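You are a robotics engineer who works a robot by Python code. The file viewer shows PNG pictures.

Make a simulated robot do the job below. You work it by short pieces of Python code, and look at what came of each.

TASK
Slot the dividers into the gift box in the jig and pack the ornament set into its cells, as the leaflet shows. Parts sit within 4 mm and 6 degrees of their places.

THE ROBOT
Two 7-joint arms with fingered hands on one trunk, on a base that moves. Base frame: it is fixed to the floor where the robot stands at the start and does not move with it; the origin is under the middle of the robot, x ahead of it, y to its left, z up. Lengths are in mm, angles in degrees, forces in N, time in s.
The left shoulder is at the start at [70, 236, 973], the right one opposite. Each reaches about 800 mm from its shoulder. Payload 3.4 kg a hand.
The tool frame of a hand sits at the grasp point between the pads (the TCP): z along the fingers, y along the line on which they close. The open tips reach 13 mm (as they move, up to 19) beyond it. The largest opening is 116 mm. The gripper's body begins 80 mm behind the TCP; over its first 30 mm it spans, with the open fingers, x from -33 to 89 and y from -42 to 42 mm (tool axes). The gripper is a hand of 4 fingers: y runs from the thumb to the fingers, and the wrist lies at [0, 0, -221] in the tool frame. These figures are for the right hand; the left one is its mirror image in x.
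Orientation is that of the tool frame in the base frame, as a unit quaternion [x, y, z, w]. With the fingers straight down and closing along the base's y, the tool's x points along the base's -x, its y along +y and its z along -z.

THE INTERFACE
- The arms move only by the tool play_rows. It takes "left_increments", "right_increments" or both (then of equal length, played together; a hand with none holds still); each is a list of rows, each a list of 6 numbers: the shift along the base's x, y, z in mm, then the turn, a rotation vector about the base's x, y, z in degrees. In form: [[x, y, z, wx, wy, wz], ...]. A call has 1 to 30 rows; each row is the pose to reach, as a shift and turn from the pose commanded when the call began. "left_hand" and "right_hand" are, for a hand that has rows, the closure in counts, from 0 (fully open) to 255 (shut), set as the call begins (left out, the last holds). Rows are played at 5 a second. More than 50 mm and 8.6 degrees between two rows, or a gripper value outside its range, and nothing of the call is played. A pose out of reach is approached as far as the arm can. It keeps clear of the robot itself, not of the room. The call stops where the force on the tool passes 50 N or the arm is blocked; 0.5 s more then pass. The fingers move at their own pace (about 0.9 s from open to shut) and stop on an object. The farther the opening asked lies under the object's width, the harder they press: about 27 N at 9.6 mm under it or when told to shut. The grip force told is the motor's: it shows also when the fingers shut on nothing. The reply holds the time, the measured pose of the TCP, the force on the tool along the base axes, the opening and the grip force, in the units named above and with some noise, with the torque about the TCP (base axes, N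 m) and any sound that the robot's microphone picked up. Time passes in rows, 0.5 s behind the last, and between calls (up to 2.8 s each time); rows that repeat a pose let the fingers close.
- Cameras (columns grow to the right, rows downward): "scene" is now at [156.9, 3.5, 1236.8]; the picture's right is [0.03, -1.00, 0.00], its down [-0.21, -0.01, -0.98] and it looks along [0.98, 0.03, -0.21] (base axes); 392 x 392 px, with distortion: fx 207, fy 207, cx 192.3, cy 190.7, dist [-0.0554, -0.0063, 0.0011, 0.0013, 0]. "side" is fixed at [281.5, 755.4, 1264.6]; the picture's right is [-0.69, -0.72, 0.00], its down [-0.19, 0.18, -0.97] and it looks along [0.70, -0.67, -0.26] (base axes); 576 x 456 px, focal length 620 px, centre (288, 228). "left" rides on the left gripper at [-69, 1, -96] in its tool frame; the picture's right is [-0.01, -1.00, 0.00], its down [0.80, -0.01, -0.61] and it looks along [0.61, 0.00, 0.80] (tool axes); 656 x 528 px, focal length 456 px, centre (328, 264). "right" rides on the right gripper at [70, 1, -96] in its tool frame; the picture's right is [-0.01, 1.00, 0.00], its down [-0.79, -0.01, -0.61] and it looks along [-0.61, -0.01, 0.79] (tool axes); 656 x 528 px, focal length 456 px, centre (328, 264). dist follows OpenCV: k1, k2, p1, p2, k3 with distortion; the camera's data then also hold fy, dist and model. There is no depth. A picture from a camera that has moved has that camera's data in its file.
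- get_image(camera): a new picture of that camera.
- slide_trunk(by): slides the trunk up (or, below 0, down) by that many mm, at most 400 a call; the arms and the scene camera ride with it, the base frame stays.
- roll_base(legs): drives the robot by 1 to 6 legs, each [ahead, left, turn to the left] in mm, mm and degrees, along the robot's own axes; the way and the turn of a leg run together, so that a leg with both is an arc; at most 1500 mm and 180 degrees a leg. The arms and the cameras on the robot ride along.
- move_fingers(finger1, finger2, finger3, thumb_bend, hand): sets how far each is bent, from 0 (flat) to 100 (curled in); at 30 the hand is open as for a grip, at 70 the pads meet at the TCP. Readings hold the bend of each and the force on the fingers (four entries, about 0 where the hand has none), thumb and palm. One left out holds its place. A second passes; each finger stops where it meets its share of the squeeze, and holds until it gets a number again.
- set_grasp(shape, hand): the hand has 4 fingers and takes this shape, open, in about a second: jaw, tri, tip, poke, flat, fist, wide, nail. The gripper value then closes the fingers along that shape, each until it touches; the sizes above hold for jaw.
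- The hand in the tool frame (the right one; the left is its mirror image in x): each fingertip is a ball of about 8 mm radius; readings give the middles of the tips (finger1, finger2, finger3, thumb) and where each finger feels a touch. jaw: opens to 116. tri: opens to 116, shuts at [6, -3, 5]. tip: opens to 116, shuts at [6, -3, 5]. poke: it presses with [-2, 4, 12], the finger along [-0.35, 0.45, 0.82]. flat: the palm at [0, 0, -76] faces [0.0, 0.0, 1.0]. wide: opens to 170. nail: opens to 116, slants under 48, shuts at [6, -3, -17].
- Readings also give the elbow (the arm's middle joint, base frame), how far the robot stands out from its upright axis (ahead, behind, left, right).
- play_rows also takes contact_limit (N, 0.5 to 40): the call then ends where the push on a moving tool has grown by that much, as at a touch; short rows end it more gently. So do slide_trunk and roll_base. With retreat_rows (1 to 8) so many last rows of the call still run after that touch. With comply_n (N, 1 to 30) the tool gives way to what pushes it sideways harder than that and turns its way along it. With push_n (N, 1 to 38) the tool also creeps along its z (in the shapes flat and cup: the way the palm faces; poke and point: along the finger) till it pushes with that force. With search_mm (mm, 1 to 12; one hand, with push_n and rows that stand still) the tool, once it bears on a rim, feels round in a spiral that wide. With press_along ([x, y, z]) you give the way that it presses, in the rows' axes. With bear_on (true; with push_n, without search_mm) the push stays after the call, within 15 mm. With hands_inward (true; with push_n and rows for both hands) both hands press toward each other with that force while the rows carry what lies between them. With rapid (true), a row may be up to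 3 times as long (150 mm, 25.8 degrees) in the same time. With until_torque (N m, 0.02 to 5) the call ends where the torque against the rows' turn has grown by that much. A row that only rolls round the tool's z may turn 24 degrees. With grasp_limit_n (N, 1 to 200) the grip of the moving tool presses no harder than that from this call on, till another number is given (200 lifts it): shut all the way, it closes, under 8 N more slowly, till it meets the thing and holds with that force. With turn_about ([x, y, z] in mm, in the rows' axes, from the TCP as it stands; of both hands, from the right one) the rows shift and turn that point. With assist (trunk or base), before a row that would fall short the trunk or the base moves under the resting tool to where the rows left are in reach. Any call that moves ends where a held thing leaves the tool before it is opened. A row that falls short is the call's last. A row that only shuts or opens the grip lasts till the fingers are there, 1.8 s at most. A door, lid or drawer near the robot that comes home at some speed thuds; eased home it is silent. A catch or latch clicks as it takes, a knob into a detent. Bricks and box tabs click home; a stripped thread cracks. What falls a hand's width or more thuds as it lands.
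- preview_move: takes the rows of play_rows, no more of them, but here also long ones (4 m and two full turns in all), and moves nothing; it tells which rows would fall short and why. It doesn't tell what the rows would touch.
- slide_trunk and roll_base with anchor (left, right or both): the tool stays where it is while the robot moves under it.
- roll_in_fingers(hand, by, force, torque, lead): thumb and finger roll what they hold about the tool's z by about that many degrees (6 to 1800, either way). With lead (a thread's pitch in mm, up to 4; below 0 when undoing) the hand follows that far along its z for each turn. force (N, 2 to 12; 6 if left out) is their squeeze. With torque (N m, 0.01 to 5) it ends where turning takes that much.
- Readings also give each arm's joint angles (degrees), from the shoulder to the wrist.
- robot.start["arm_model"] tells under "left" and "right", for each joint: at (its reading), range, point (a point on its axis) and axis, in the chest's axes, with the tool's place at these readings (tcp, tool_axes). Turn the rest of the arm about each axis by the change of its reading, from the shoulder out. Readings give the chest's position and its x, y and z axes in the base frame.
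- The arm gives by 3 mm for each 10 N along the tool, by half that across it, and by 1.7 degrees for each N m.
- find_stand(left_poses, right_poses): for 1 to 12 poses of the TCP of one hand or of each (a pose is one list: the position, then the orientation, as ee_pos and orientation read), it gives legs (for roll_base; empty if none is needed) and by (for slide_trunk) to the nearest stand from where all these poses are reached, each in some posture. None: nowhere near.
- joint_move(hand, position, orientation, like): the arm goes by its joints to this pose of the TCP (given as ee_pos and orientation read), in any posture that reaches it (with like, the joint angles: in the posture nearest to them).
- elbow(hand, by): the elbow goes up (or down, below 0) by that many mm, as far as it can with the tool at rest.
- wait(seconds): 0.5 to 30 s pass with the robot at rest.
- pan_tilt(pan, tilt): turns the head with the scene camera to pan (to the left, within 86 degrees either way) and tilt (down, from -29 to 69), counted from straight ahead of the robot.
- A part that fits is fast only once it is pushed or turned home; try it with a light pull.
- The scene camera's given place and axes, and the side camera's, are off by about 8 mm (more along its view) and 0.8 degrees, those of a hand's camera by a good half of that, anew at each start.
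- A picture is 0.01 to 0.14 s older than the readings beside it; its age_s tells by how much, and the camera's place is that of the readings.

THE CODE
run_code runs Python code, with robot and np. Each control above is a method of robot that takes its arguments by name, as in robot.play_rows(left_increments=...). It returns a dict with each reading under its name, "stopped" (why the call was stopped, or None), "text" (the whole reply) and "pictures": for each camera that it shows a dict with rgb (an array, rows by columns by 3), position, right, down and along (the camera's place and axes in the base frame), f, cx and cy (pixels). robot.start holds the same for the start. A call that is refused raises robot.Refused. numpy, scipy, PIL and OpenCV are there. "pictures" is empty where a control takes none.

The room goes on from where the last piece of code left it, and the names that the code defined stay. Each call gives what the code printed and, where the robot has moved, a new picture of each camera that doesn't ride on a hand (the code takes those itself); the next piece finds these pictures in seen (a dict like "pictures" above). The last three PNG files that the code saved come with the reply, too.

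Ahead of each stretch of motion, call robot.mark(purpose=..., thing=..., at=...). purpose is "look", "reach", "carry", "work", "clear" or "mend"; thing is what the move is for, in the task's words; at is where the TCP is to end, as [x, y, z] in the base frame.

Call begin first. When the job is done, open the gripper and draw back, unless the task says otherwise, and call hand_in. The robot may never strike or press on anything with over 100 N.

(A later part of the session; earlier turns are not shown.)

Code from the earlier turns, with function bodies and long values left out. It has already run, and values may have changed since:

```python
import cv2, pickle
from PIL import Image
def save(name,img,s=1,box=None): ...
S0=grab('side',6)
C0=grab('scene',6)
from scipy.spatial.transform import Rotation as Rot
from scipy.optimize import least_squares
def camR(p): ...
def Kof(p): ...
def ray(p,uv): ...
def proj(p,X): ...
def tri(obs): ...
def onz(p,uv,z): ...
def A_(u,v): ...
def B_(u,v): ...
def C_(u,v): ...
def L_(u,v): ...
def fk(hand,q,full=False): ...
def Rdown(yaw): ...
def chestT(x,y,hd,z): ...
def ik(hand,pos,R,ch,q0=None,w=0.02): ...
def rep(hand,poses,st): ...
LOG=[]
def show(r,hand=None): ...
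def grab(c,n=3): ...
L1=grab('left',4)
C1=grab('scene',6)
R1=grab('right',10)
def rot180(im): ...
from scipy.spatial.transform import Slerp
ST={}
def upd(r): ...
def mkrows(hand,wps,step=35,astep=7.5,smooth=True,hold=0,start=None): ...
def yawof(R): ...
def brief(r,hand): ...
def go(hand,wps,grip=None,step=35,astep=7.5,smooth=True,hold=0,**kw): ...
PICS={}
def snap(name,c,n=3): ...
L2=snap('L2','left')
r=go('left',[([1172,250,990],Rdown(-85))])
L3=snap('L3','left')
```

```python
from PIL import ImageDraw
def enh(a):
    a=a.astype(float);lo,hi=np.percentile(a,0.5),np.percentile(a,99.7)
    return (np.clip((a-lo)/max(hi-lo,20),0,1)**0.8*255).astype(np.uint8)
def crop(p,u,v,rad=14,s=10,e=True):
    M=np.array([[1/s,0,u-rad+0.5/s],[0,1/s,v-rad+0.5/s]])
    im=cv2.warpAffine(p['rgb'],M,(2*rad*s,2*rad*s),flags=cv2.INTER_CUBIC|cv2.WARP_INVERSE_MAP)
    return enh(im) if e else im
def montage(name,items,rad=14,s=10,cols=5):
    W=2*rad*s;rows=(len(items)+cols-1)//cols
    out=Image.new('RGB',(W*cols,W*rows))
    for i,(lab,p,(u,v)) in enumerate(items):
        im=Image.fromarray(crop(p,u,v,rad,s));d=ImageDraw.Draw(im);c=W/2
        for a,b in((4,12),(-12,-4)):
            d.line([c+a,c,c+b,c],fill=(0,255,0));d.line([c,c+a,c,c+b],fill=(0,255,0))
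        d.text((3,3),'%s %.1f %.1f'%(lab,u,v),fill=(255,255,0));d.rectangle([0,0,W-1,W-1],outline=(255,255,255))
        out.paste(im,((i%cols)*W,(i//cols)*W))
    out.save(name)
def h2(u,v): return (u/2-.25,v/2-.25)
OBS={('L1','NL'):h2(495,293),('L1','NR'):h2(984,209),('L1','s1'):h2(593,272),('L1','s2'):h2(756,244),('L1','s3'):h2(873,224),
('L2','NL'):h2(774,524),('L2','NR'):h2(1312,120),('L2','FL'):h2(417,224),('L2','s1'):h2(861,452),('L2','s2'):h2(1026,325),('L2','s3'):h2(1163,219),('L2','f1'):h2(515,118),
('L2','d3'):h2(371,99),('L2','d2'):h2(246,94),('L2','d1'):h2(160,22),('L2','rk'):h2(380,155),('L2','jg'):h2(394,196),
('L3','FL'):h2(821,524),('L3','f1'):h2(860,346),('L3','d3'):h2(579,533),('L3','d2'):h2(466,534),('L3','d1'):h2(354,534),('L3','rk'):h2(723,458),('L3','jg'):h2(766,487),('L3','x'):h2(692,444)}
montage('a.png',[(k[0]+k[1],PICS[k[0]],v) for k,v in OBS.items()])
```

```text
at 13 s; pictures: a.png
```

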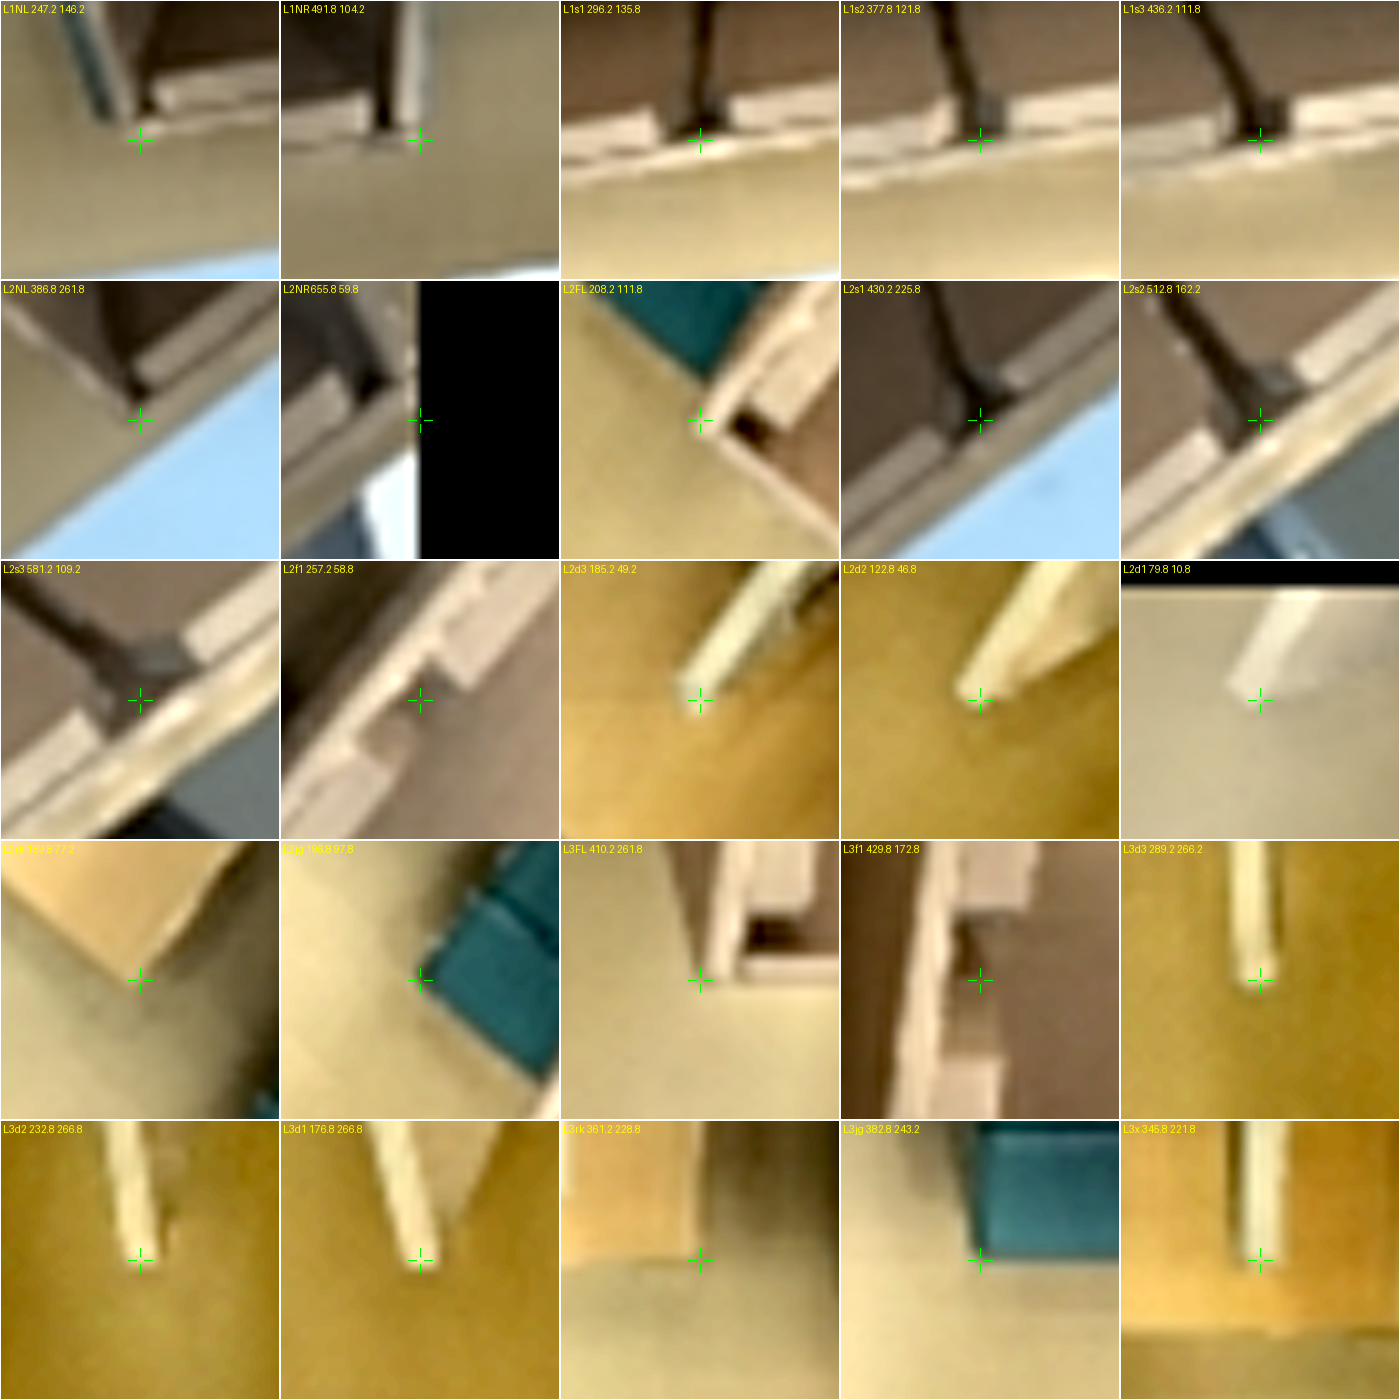

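```python
cor={('L1','NL'):(-1.2,.3),('L1','NR'):(1,.3),('L1','s1'):(-.65,-2.15),('L1','s2'):(-1.15,-2.15),('L1','s3'):(-.6,-2),('L2','NL'):(.3,.5),('L2','FL'):(-.5,.8),('L2','s1'):(-.4,-1),('L2','s2'):(-.1,-1.4),('L2','s3'):(.45,-1.4),('L2','f1'):(-.75,1.6),('L3','FL'):(.6,.6),('L3','f1'):(.2,.25),
('L2','d3'):(-.8,.5),('L2','d2'):(-.8,0),('L2','d1'):(-1.5,-.5),('L3','d3'):(-.2,.8),('L3','d2'):(.3,1),('L3','d1'):(.2,1),('L2','rk'):(-.5,.5),('L3','rk'):(0,-.2),('L3','jg'):(.5,0)}
for k,v in cor.items(): OBS[k]=tuple(np.add(OBS[k],v))
del OBS[('L2','NR')],OBS[('L3','x')]
for n in('L1','L2','L3'):
    p=PICS[n];Re=p['Ree'].as_matrix();print(n,Re.T@(p['position']-p['ee']),np.round(camR(p)@Re,4).tolist())
p=R1;Re=p['Ree'].as_matrix();print('R1',Re.T@(p['position']-p['ee']),np.round(camR(p)@Re,4).tolist())
for pt in sorted(set(k[1] for k in OBS)):
    o=[(PICS[k[0]],v) for k,v in OBS.items() if k[1]==pt]
    if len(o)>1: X,e=tri(o);print(pt,X,np.array(e))
# side and scene observations
SOBS={('S0','NL'):A_(838,693),('S0','NR'):B_(714,515),('S0','FL'):A_(343,447),('S0','FR'):A_(1003,205),('S0','f1'):A_(515,392),('S0','f2'):A_(745,303),('S0','f3'):A_(886,248),('S0','rk'):A_(280,585),('S0','d3'):A_(192,389),('S0','d2'):A_(133,358),('S0','d1'):A_(78,333)}
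montage('a.png',[(k[0]+k[1],PICS[k[0]],v) for k,v in SOBS.items()],cols=4)
save('b.png',enh(L3['rgb'][0:120,100:380]),5)
```

```text
L1 [-68.8  -0.8 -95.3] [[-0.0071, -1.0, 0.0006], [0.7942, -0.006, -0.6077], [0.6077, -0.0039, 0.7942]]
L2 [-70.5   0.1 -97.6] [[-0.0086, -1.0, -0.0001], [0.7955, -0.0067, -0.6059], [0.6058, -0.0053, 0.7956]]
L3 [-70.1  -0.5 -96.8] [[-0.0095, -1.0, 0.0003], [0.7944, -0.0077, -0.6074], [0.6074, -0.0055, 0.7944]]
R1 [ 69.3   1.2 -97.1] [[-0.0101, 0.9999, 0.0], [-0.7958, -0.008, -0.6055], [-0.6054, -0.0062, 0.7959]]
FL [1103.8  354.5  848.8] [1.1 1.1]
NL [870.4 329.1 849.8] [2.2 2.2]
d1 [1224.6  338.9  899.4] [17.9 17.9]
d2 [1196.1  344.5  886.1] [18.9 18.9]
d3 [1163.7  296.7  938. ] [18. 18.]
f1 [1105.   292.8  843.8] [0.4 0.4]
jg [1115.8  368.9  807.8] [0.8 0.8]
rk [1132.   365.   795.7] [1.1 1.1]
s1 [881.7 268.  850.7] [2. 2.]
s2 [889.1 172.5 846.6] [1.5 1.5]
s3 [894.  104.1 843.6] [1.2 1.2]
at 13 s; pictures: a.png, b.png
```

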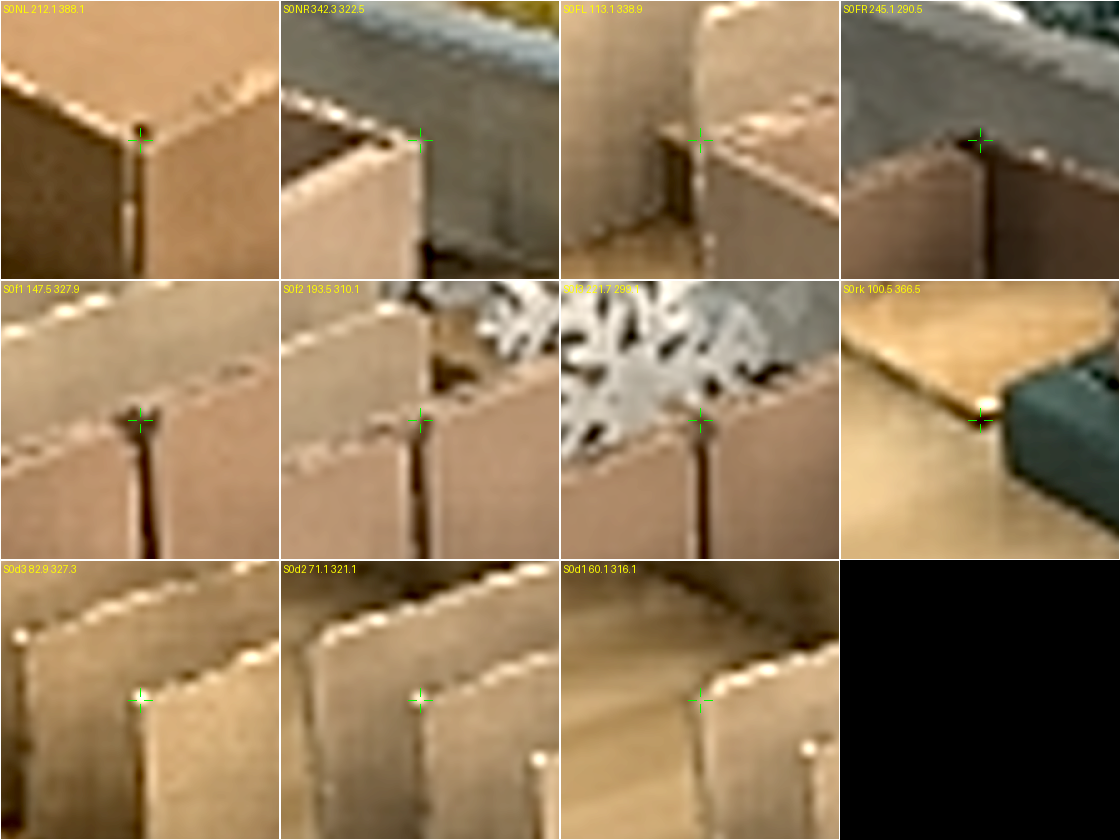

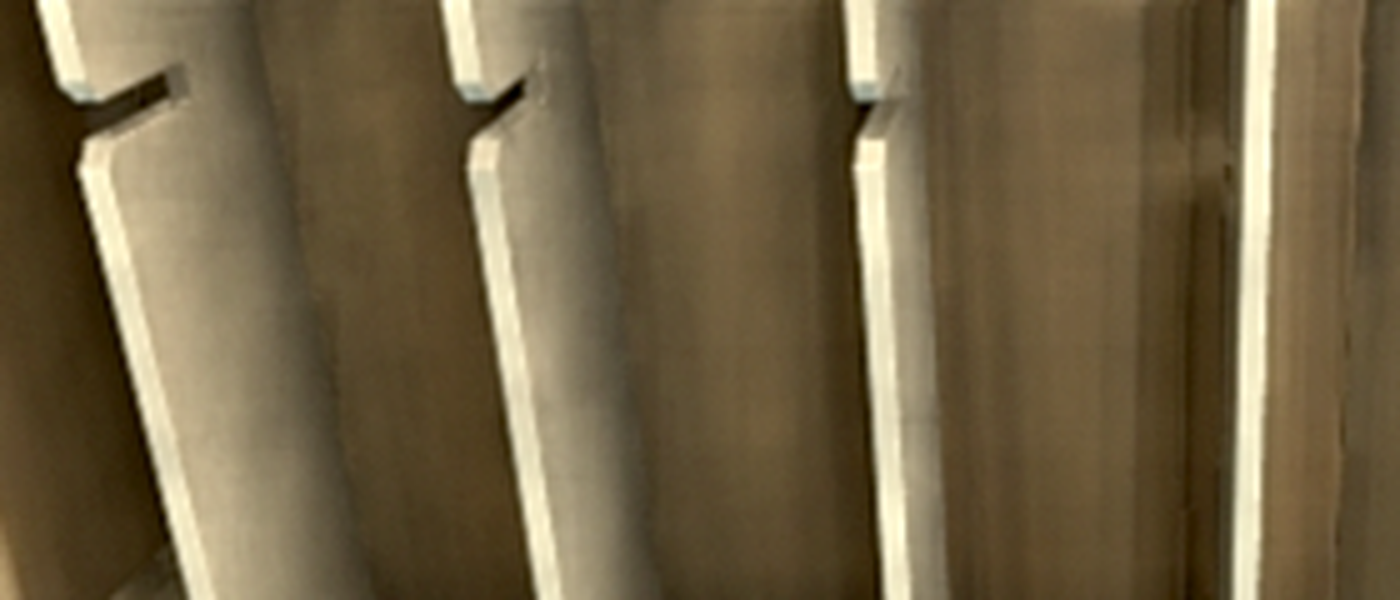

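```python
print({k:(v['position'],) for k,v in ST['r']['pictures'].items()},L3['position'],seen['scene']['position'],C1['position'])
OBS[('L2','x')]=OBS.pop(('L2','d3'));OBS[('L2','d3')]=OBS.pop(('L2','d2'));OBS[('L2','d2')]=OBS.pop(('L2','d1'))
OBS[('L3','x')]=(346.0,222.7)
for k,v in SOBS.items():
    if k[1]!='rk':OBS[k]=v
OBS[('S0','NL')]=(212.1,389.0)
# cam corrections in camera axes: t (mm), r (deg)
CAL={'left':np.zeros(6),'right':np.zeros(6),'side':np.zeros(6),'scene':np.zeros(6)}
def cc(p,cal=None,extra=None):
    c=CAL[p['cam']] if cal is None else cal
    R=camR(p);pos=np.array(p['position'],float)+R.T@c[:3];R=(R.T@Rot.from_rotvec(c[3:],degrees=True).as_matrix()).T
    if extra is not None:
        pos=pos+extra[:3];R=R@Rot.from_rotvec(extra[3:],degrees=True).as_matrix().T
    q=dict(p);q['position']=pos;q['right'],q['down'],q['along']=R;return q
S0['cam']='side';C0['cam']='scene';C1['cam']='scene'
MOUNT={'left':(np.array([-69.6,0.0,-96.4]),np.array([[-0.0084,-1,0.0003],[0.7947,-0.0068,-0.607],[0.607,-0.0049,0.7947]])),
       'right':(np.array([69.8,1.0,-96.6]),np.array([[-0.009,1,0.0],[-0.7955,-0.007,-0.606],[-0.606,-0.005,0.7955]]))}
def boxpt(b,name):
    # b: cx,cy,yaw,ztop,L(x outer),W(y outer),s1,s2,s3 (y of the slots)
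    L,W=b[4]/2,b[5]/2;li=L-3.4
    d={'NL':(-L,W),'NR':(-L,-W),'FL':(L,W),'FR':(L,-W)}
    for i in range(3): d['s%d'%(i+1)]=(-li,b[6+i]);d['f%d'%(i+1)]=(li,b[6+i])
    if name not in d: return None
    x,y=d[name];c,s=np.cos(np.radians(b[2])),np.sin(np.radians(b[2]))
    return np.array([b[0]+c*x-s*y,b[1]+s*x+c*y,b[3]])
def BA(OBS,b0,extra_res=None,verbose=True):
    names=sorted(set(k[1] for k in OBS if boxpt(b0,k[1]) is None));names=[n for n in names if sum(k[1]==n for k in OBS)>1]
    pics=sorted(set(k[0] for k in OBS));cams=sorted(set(PICS[n]['cam'] for n in pics))
    X0=[tri([(cc(PICS[k[0]]),v) for k,v in OBS.items() if k[1]==n])[0] for n in names]
    x0=np.r_[b0,np.ravel([CAL[c] for c in cams]),np.zeros(6*len(pics)),np.ravel(X0)]
    def un(x):
        i=9;cal={c:x[i+6*j:i+6*j+6] for j,c in enumerate(cams)};i+=6*len(cams)
        ex={n:x[i+6*j:i+6*j+6] for j,n in enumerate(pics)};i+=6*len(pics)
        return x[:9],cal,ex,{n:x[i+3*j:i+3*j+3] for j,n in enumerate(names)}
    keys=[k for k in OBS if k[1] in names or boxpt(b0,k[1]) is not None]
    def f(x):
        b,cal,ex,X=un(x);Q={n:cc(PICS[n],cal[PICS[n]['cam']],ex[n]) for n in pics};res=[]
        for k in keys:
            Y=X[k[1]] if k[1] in X else boxpt(b,k[1])
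            res.append((proj(Q[k[0]],Y)-OBS[k])/(0.5 if k[1] not in X else 0.8))
        for c in cams: res.append(cal[c]/([3,3,4,.4,.4,.4] if c in('left','right') else [6,6,10,.7,.7,.7]))
        for n in pics: res.append(ex[n]/([.5]*3+[.08]*3))
        res.append((b-b0)/50)
        if extra_res: res.append(extra_res(b,cal,Q,X))
        return np.concatenate(res)
    s=least_squares(f,x0,loss='soft_l1',f_scale=2);b,cal,ex,X=un(s.x)
    sd=np.sqrt(np.diag(np.linalg.inv(s.jac.T@s.jac)))
    if verbose:
        print('box',np.round(b,2).tolist(),'sd',np.round(sd[:9],2).tolist())
        for j,c in enumerate(cams):print(c,np.round(cal[c],2).tolist(),'sd',np.round(sd[9+6*j:15+6*j],2).tolist())
        for n in pics:print(n,np.round(ex[n],2).tolist())
        for n in X:print(n,X[n])
        print('big',[(k,np.round(s.fun[2*i:2*i+2],1).tolist()) for i,k in enumerate(keys) if np.abs(s.fun[2*i:2*i+2]).max()>2],'cost',s.cost)
    return b,cal,ex,X
def toolcam(hand,cal=None):
    m=MOUNT[hand];p={'position':m[0],'right':m[1][0],'down':m[1][1],'along':m[1][2],'f':456.,'cx':328.,'cy':264.,'cam':hand}
    return cc(p,cal)
def fing(b,cal,Q,X):
    t=toolcam('left',cal['left'])
    # mid points between inner edges of near and far fingers lie in the plane y=0
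    return np.array([(proj(t,[-19,0.3,5])[0]-322.0)/2,(proj(t,[19,0,5])[0]-323.2)/2])
b0=np.array([990,200,5,850,222,282,82,-13,-78.])
BOX,cal,ex,X=BA(OBS,b0,fing)
```

```text
{} [1176.9  179.5 1088.6] [ 735.    66.  1344.5] [ 734.4   65.9 1343.6]
box [1006.67, 193.03, 5.14, 856.46, 226.37, 283.49, 80.77, -13.31, -79.65] sd [1.04, 1.74, 0.26, 3.99, 1.25, 1.55, 0.49, 0.51, 0.68]
left [0.74, -1.71, -0.6, 0.51, 0.0, 0.33] sd [0.67, 2.41, 2.9, 0.22, 0.26, 0.22]
side [0.91, -3.91, 6.2, 0.07, -0.53, -0.13] sd [4.44, 4.21, 6.23, 0.19, 0.26, 0.2]
L1 [0.11, 0.12, 0.05, 0.03, -0.02, -0.01]
L2 [-0.12, -0.2, -0.01, -0.04, 0.03, -0.0]
L3 [-0.0, 0.09, -0.06, 0.0, -0.0, 0.01]
S0 [0.01, -0.02, 0.02, -0.0, -0.0, 0.01]
d1 [1255.6  363.2  854. ]
d2 [1219.7  359.5  854.9]
d3 [1183.9  356.3  854.5]
jg [1118.8  357.5  817.9]
rk [1134.4  353.3  806.7]
x [1150.8  322.3  851. ]
big [(('L1', 'NR'), [-0.5, -2.1])] cost 15.447227563068239
at 13 s; pictures: none, as the robot has not moved
```

```python
CAL.update(cal)
c3=cc(L3)
print('notch',onz(c3,(274,24),856),onz(c3,(273,200),856),[onz(c3,(u,v),856) for u,v in((289,267),(274,40))])
robot.mark(purpose='reach',thing='long divider',at=[1194,246,849])
r=go('left',[([1193.8,246.3,890],Rdown(-84.86))],grip=212,step=25)
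L4=snap('L4','left');S4=snap('S4','side')
print(r['left_fingertips'],r['left_bend'])
save('a.png',L4['rgb'],2);save('b.png',S4['rgb'],5,(40,200,240,380))
```

```text
notch [1195.8  216.6  856. ] [1194.8  307.5  856. ] [array([1183.8,  355.1,  856. ]), array([1195.7,  223.3,  856. ])]
t 15.3 stop None pos [1192.9, 247.4, 890.8] yaw -84.65 z [0.003, 0.003, -1.0] F [-0.3, -0.6, 0.1] M [0.01, -0.03, 0.02] gap 20.4 gf 0.0 q [100.1, 37.5, -113.7, 73.6, -77.4, 75.6, -137.0]
    ["left joints allow a turn about the tool's z of: [30.0, -310.0]"]
[[-18.7, 19.1, 5.3], [19.3, 19.0, 4.6], [19.7, -18.4, 5.1], [-18.9, -18.2, 5.1]] [63.0, 63.0, 63.0, 63.0]
at 15 s; pictures: scene, side, a.png, b.png
```

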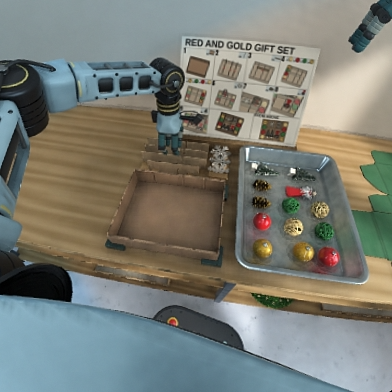

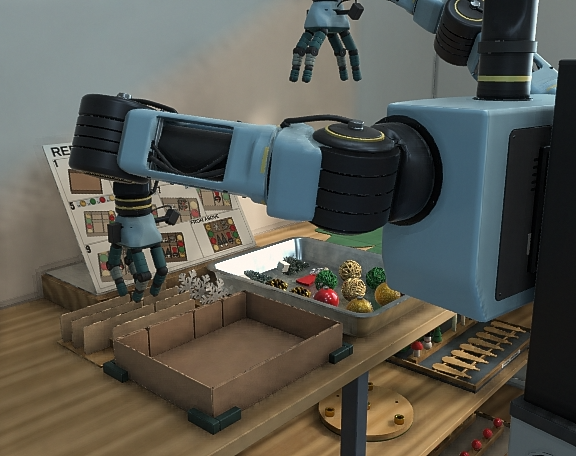

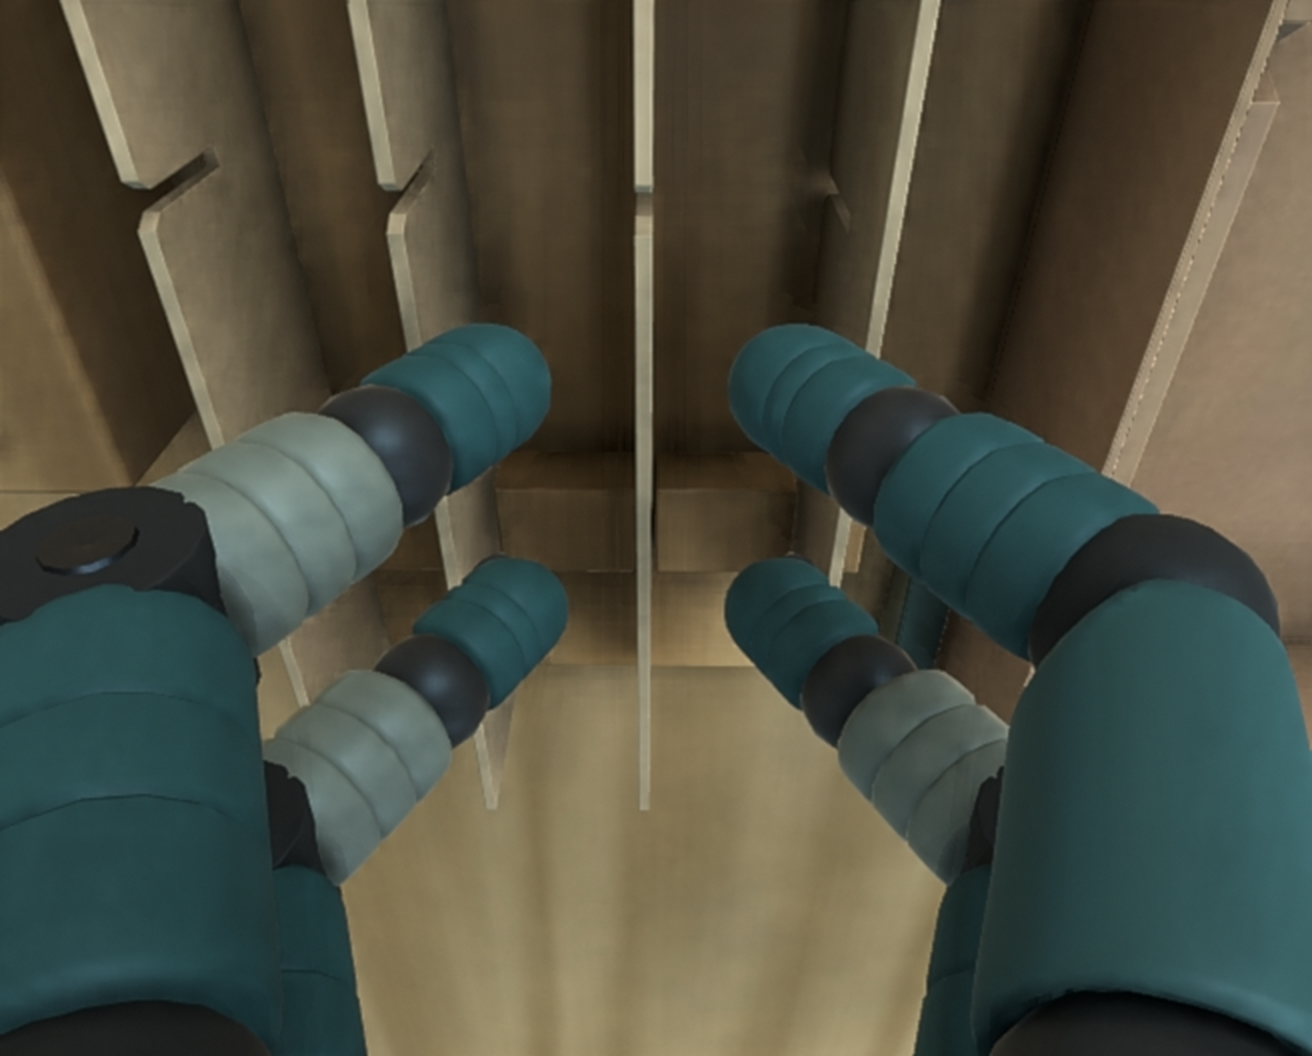

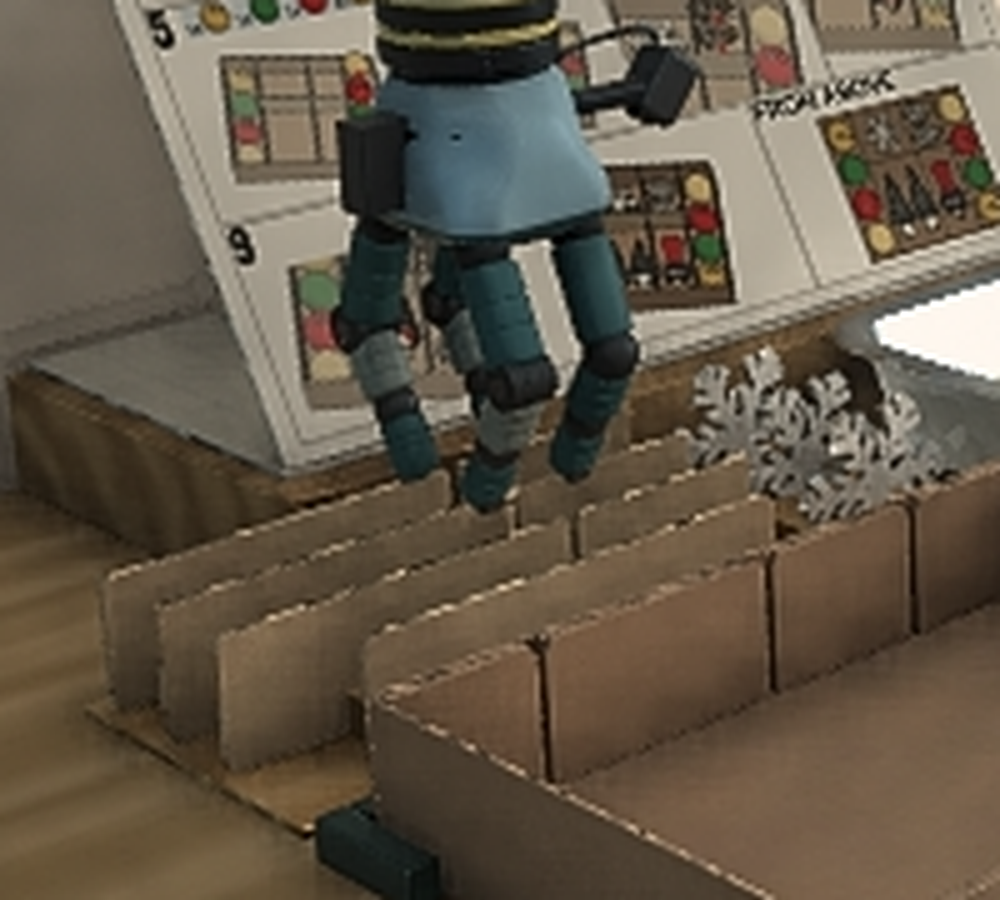

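```python
O2={('L4','d3'):h2(644,809),('L4','d2'):h2(492,808),('L4','n3'):h2(643.5,233),('L4','n2'):h2(396,234),('L4','n1'):h2(148,233),('L4','f2'):h2(1275,60),
('L3','n3'):(100+868/5-.4,168/5-.4),('L3','n2'):(100+484/5-.4,171/5-.4),('L3','n1'):(100+93/5-.4,170/5-.4)}
montage('a.png',[(k[0]+k[1],PICS[k[0]],v) for k,v in O2.items()])
del O2[('L4','f2')]
OBS.update(O2)
BOX,cal,ex,X=BA(OBS,BOX,fing)
```

```text
box [1006.53, 194.18, 5.14, 854.33, 227.45, 284.73, 80.97, -13.5, -80.12] sd [0.83, 1.58, 0.25, 3.55, 0.88, 1.16, 0.45, 0.49, 0.58]
left [1.12, -1.15, -0.54, 0.56, -0.16, 0.27] sd [0.63, 2.3, 2.83, 0.19, 0.24, 0.22]
side [1.27, -2.82, 1.12, 0.05, -0.56, -0.12] sd [4.39, 4.04, 4.56, 0.18, 0.26, 0.2]
L1 [0.12, 0.06, 0.05, 0.02, -0.02, -0.01]
L2 [-0.1, -0.18, 0.01, -0.03, 0.03, -0.01]
L3 [0.35, 0.18, -0.17, 0.0, -0.03, -0.0]
L4 [-0.38, -0.06, 0.09, 0.01, 0.02, 0.02]
S0 [-0.0, -0.01, 0.02, -0.0, -0.0, 0.01]
d1 [1257.3  365.3  852. ]
d2 [1221.   361.6  852.5]
d3 [1185.   358.4  852.3]
jg [1119.3  359.6  815.1]
n1 [1268.6  227.6  854.4]
n2 [1233.2  224.8  853. ]
n3 [1197.3  221.7  851.3]
rk [1135.1  355.5  803.7]
x [1151.5  324.   848.9]
big [(('L1', 'NR'), [-0.5, -2.0])] cost 17.229880169273613
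at 15 s; pictures: a.png
```

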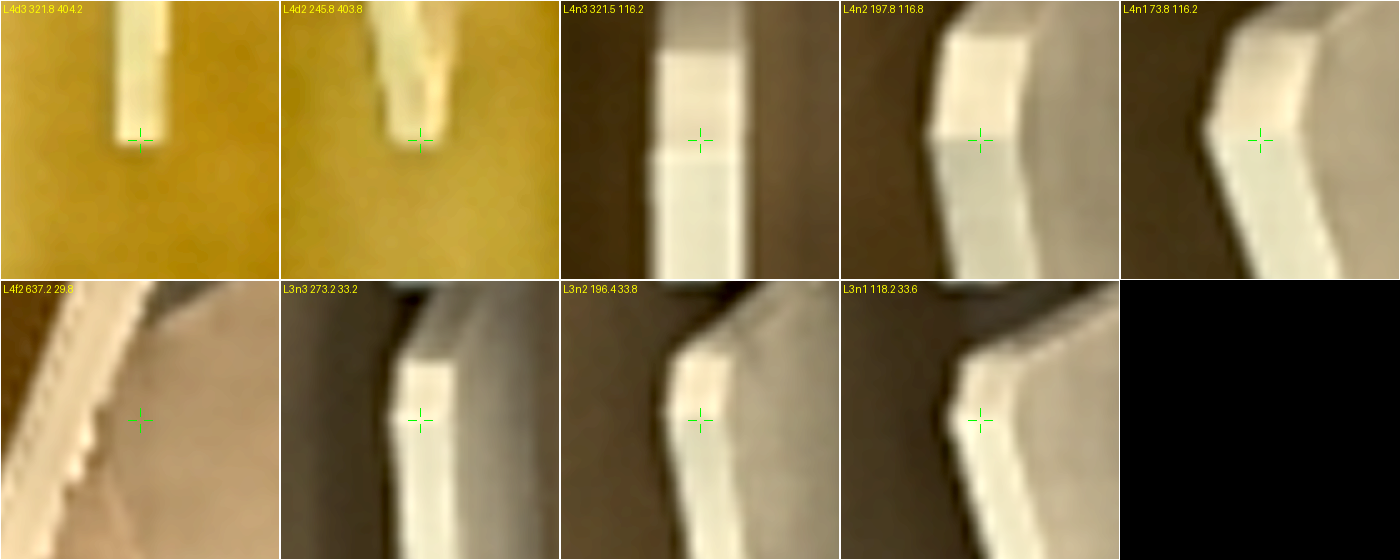

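```python
CAL.update(cal)
p0,R0_=ST['left']
r=go('left',[([1193.6,247.4,846],R0_)],grip=232,step=15)
r=go('left',[(ST['left'][0],None)],grip=255,hold=1)
print(r['left_fingertips'],r['left_finger forces'])
L5=snap('L5','left');save('a.png',L5['rgb'],2)
```

```text
t 16.6 stop None pos [1195.7, 249.1, 844.6] yaw -84.57 z [0.003, 0.003, -1.0] F [-1.0, -0.1, -0.3] M [0.01, 0.03, 0.02] gap 11.5 gf 0.0 q [96.3, 35.6, -116.5, 70.8, -77.5, 70.3, -137.9]
    ["left joints allow a turn about the tool's z of: [30.0, -310.0]"]
t 18.0 stop None pos [1195.5, 249.0, 844.5] yaw -84.65 z [0.004, 0.004, -1.0] F [0.5, -0.6, 0.7] M [-0.03, 0.0, 0.01] gap 2.1 gf 27.3 q [96.3, 35.7, -116.5, 70.8, -77.5, 70.3, -137.9]
    ["left joints allow a turn about the tool's z of: [30.0, -310.0]"]
[[-19.2, 5.2, 3.6], [19.2, 4.5, 4.7], [19.0, -5.6, 3.1], [-18.6, -7.1, 3.2]] [24.7, 24.1, 24.1, 0.0, 24.7, 0.1]
at 18 s; pictures: scene, side, a.png
```

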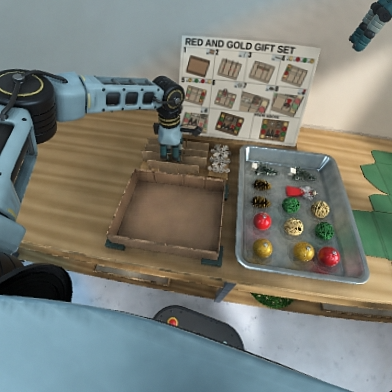

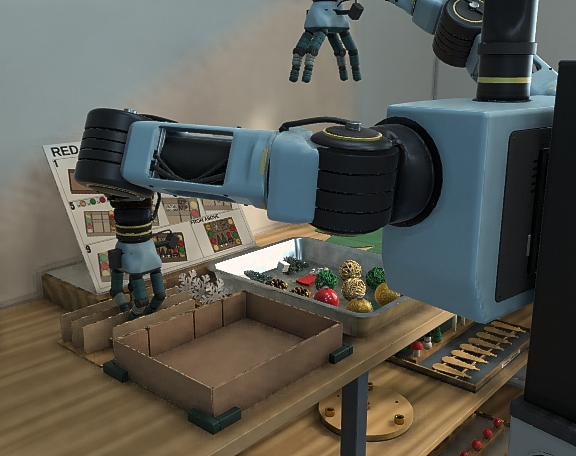

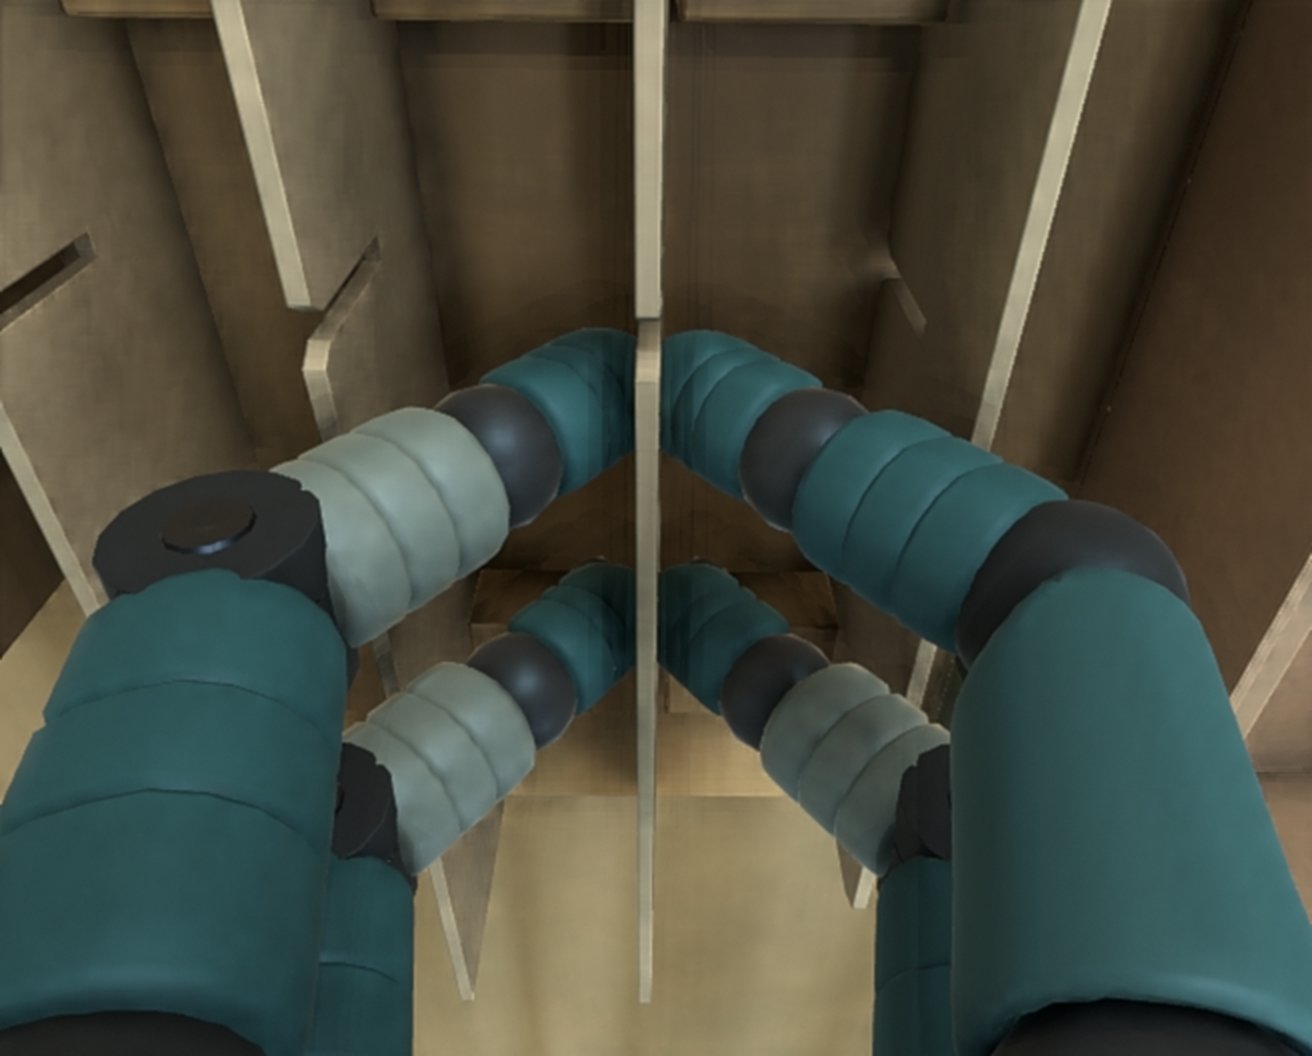

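```python
def camtcp(p):
    m=MOUNT[p['cam']];U,_,Vt=np.linalg.svd(m[1]);Rm=U@Vt
    Re=camR(p).T@Rm
    return p['position']-Re@m[0],Rot.from_matrix(Re)
for n in('L1','L2','L3','L4','L5'):
    t,R=camtcp(PICS[n]);print(n,t,PICS[n]['ee'],round(yawof(R),2),round(yawof(PICS[n]['Ree']),2))
OBS.update({('L5','d2'):h2(468,998),('L5','n2'):h2(316,370),('L5','x'):h2(860,907),('L5','d3'):h2(645,1001),('L5','n3'):h2(647.5,380)})
BOX,cal,ex,X=BA(OBS,BOX,fing);CAL.update(cal)
def bx(x,y,z=0):
    c,s=np.cos(np.radians(BOX[2])),np.sin(np.radians(BOX[2]))
    return np.array([BOX[0]+c*x-s*y,BOX[1]+s*x+c*y,z])
def tobox(P):
    P=np.array(P,float);c,s=np.cos(np.radians(BOX[2])),np.sin(np.radians(BOX[2]));d=P[...,:2]-BOX[:2]
    return np.stack([c*d[...,0]+s*d[...,1],-s*d[...,0]+c*d[...,1],P[...,2]],-1)
t,R=camtcp(L5);print('end in tool',R.inv().apply(X['d3']-t),'notch',R.inv().apply(X['n3']-t))
robot.mark(purpose='carry',thing='long divider',at=list(bx(0,BOX[6],845)))
p0,R0_=ST['left']
r=go('left',[(p0+[0,0,35],R0_,18),(p0+[0,0,72],R0_,25),(bx(0,BOX[6],915),Rdown(BOX[2]))])
L6=snap('L6','left');S6=snap('S6','side')
save('a.png',L6['rgb'],2);save('b.png',S6['rgb'],5,(80,240,320,430))
```

```text
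L1 [1012.2  219.2 1271.3] [1013.1  219.8 1272.3] -4.89 -4.81
L2 [1085.3  232.3 1145.1] [1084.5  232.9 1144. ] -40.95 -40.96
L3 [1170.6  248.7  992.1] [1171.2  249.2  991.7] -85.16 -85.22
L4 [1194.7  246.6  888.9] [1192.9  247.4  890.8] -84.65 -84.65
L5 [1196.8  247.9  845. ] [1195.5  249.   844.5] -84.65 -84.65
box [1006.91, 194.58, 5.1, 854.61, 227.35, 284.5, 80.86, -13.52, -80.09] sd [0.76, 1.54, 0.25, 3.45, 0.77, 1.04, 0.44, 0.49, 0.55]
left [1.43, -1.15, -0.7, 0.56, -0.27, 0.26] sd [0.63, 2.27, 2.81, 0.18, 0.23, 0.22]
side [0.6, -2.97, 1.48, 0.05, -0.55, -0.08] sd [4.35, 4.01, 4.07, 0.18, 0.26, 0.2]
L1 [0.19, -0.01, 0.03, 0.0, -0.04, -0.0]
L2 [-0.08, -0.2, 0.05, -0.04, 0.03, -0.02]
L3 [0.54, 0.39, -0.06, 0.02, -0.05, 0.02]
L4 [-0.0, 0.33, 0.15, 0.02, 0.01, -0.0]
L5 [-0.72, -0.54, -0.18, -0.02, 0.01, 0.0]
S0 [0.0, -0.01, 0.02, 0.0, -0.0, 0.01]
d1 [1257.8  365.5  852.4]
d2 [1221.4  361.9  852.7]
d3 [1185.8  358.5  852.9]
jg [1119.8  359.8  815.5]
n1 [1268.9  227.8  854.9]
n2 [1234.1  225.7  851. ]
n3 [1197.9  221.3  854.7]
rk [1135.6  355.7  804.1]
x [1151.6  322.4  852.3]
big [(('L1', 'NL'), [-1.4, -2.1]), (('L1', 'NR'), [-0.5, -2.1])] cost 26.791415461877307
end in tool [111.2  -0.6  -7.6] notch [-26.5  -1.4  -9.8]
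t 22.1 stop None pos [999.6, 272.8, 915.3] yaw 5.04 z [0.006, 0.002, -1.0] F [0.4, 0.3, 0.0] M [-0.02, 0.04, 0.02] gap 2.1 gf 27.3 q [118.3, 70.6, -123.2, 129.3, -87.5, 79.3, -24.1]
    ["left joints allow a turn about the tool's z of: [140.0, -190.0]"]
at 22 s; pictures: scene, side, a.png, b.png
```

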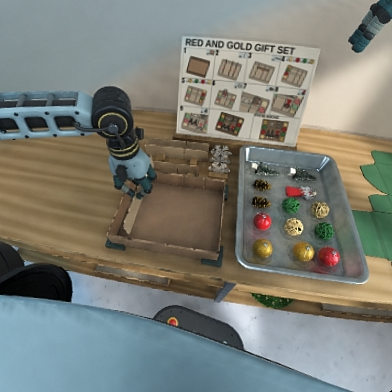

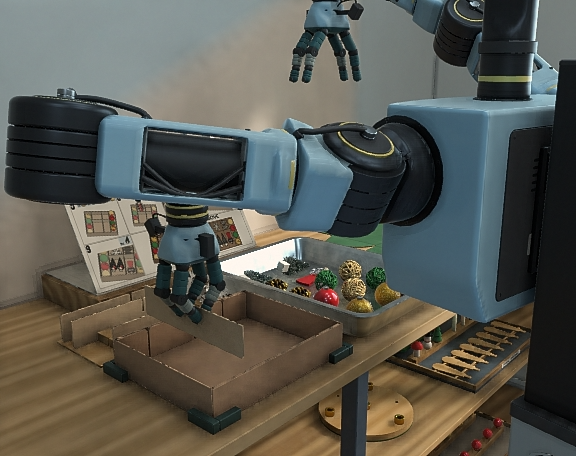

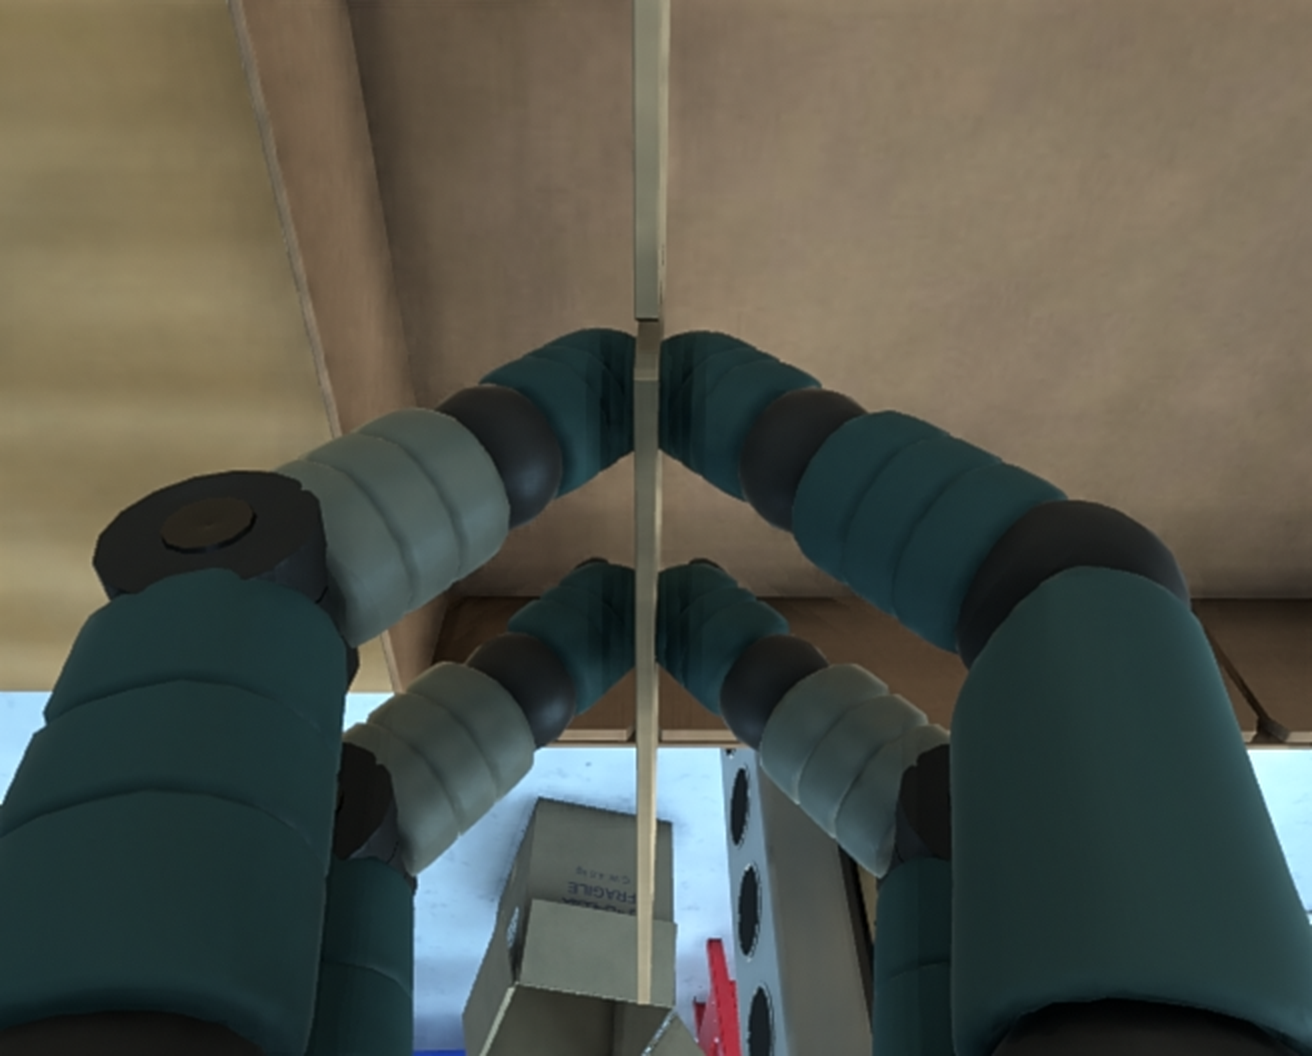

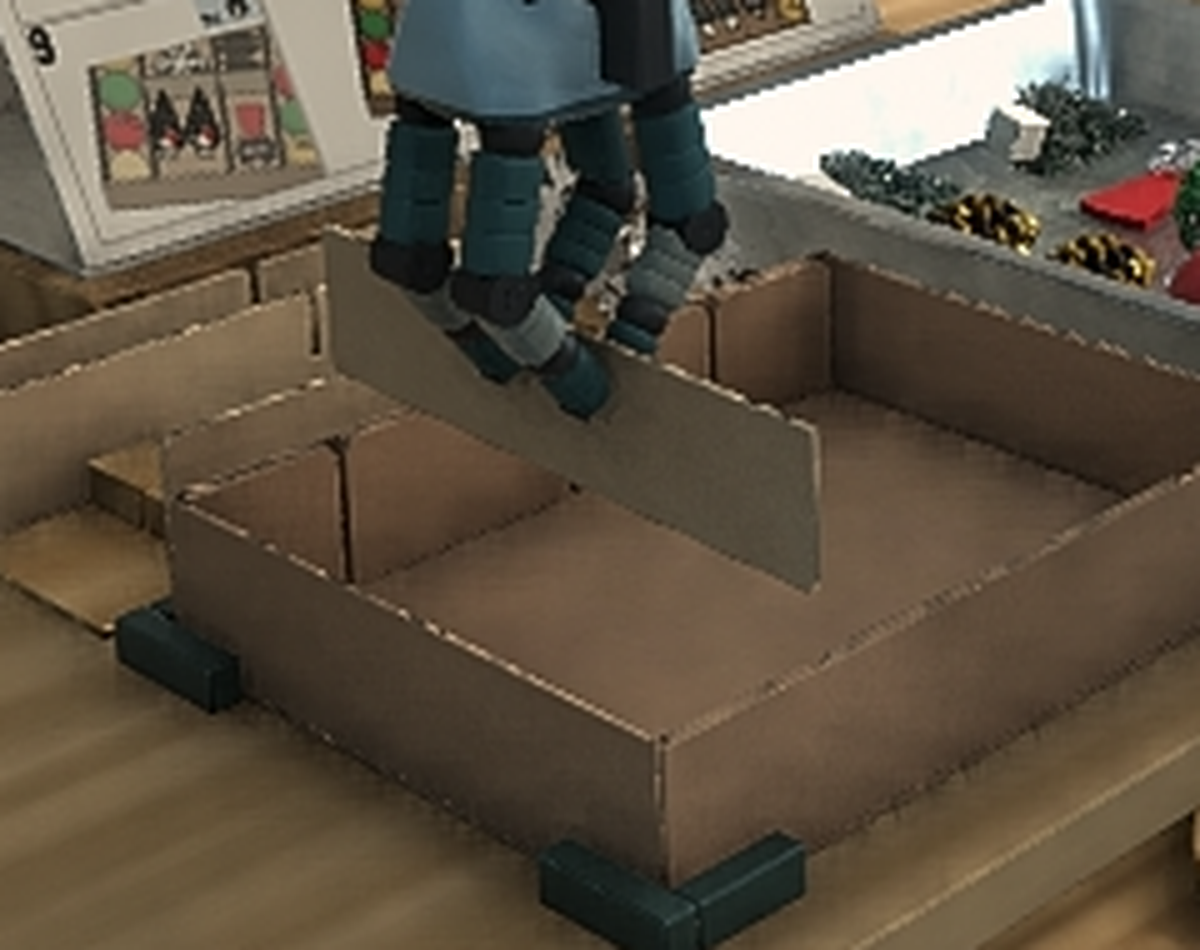

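```python
def zoom(p,box,s,e=True):
    a=p['rgb'][box[1]:box[3],box[0]:box[2]]
    if e:a=enh(a)
    return Image.fromarray(a).resize((int(a.shape[1]*s),int(a.shape[0]*s)),Image.BICUBIC)
def hcat(ims,name):
    W=sum(i.width for i in ims)+5*len(ims);H=max(i.height for i in ims);o=Image.new('RGB',(W,H));x=0
    for i in ims:o.paste(i,(x,0));x+=i.width+5
    o.save(name)
hcat([zoom(L6,(305,0,345,100),10),zoom(L6,(305,200,345,300),10),zoom(L6,(300,330,350,430),10),zoom(L6,(305,420,345,520),10)],'a.png')
g=L6['rgb'].astype(float).mean(2)
for v in(2,40,100,150,240,270,340,366,368,370,385,400,430,460,490): print(v,g[v,312:338].astype(int))
c6=cc(L6)
for n in('s1','s2','NL'):print(n,proj(c6,boxpt(BOX,n)))
t,R=camtcp(L6);print(t,yawof(R),tobox(t))
```

```text
2 [ 96  97  97  96  89 107 122 122 121 121 121 121 120 122 123 123 123 130 136 143 148 150 146 114 107 109]
40 [103 105 107 106  96 106 124 125 124 124 123 123 124 123 123 123 123 131 133 132 136 136 119 110 109 107]
100 [107 107 107 108 101  94 112 114 113 113 113 114 115 115 115 116 122 133 142 144 144 124 114 115 114 114]
150 [105 105 105 107 105  80  92  94  93  92  92  91  91  91  91  91  94 102  82 100 105 111 111 111 112 113]
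240 [107 109 110 111 108  87  87  90  90  91  90  91  91  90  89  98 123 127 122 109 107 110 110 109 110 112]
270 [ 84  84  83  85  87  76  73  82  85  85  86  85  84  84  87 101 123 123 103  90  90  90  90  91  90  89]
340 [ 63  61  60  59  57  58  77  95  97  97  96  94  93  95 105 109 109  76  57  58  58  59  60  61  63  62]
366 [132 103  89  76  39  40  98 132 131 127 126 126 125 131 146 142 129  80  76 116 131 129 125 124 125 127]
368 [136 106  73  41  28  45 102 136 135 131 130 130 130 136 151 145 126  70  74 118 131 130 128 129 129 132]
370 [ 83  55  38  38  36  49 101 138 138 133 131 130 128 137 150 146 130  65  48  76  82  84  83  83  82  82]
385 [217 217 217 217 221 219 147 134 138 133 131 129 127 141 175 184 207 218 220 220 221 222 223 223 223 222]
400 [170 171 176 183 193 189 137 142 143 140 138 136 132 151 193 202 200 201 205 210 212 213 212 212 216 218]
430 [ 93  94  93  94  91  87 106 154 155 149 148 145 147 175 190 117  87  94  96  95  95  95  92  95 150 221]
460 [112 113 112 112 112 106 115 156 160 155 152 154 158 142 111 103 104 102 102  95  89  90  89  82 116 204]
490 [111 111 112 113 115 111 115 150 157 156 155 159 164 133 113 114 116 117 116 115 115 115 115 118 115 120]
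s1 [320.8 365.4]
s2 [505.6 366. ]
NL [201.7 369.4]
[999.4 273.  914.5] 5.144034923650569 [ -0.5  78.8 914.5]
at 22 s; pictures: a.png
```

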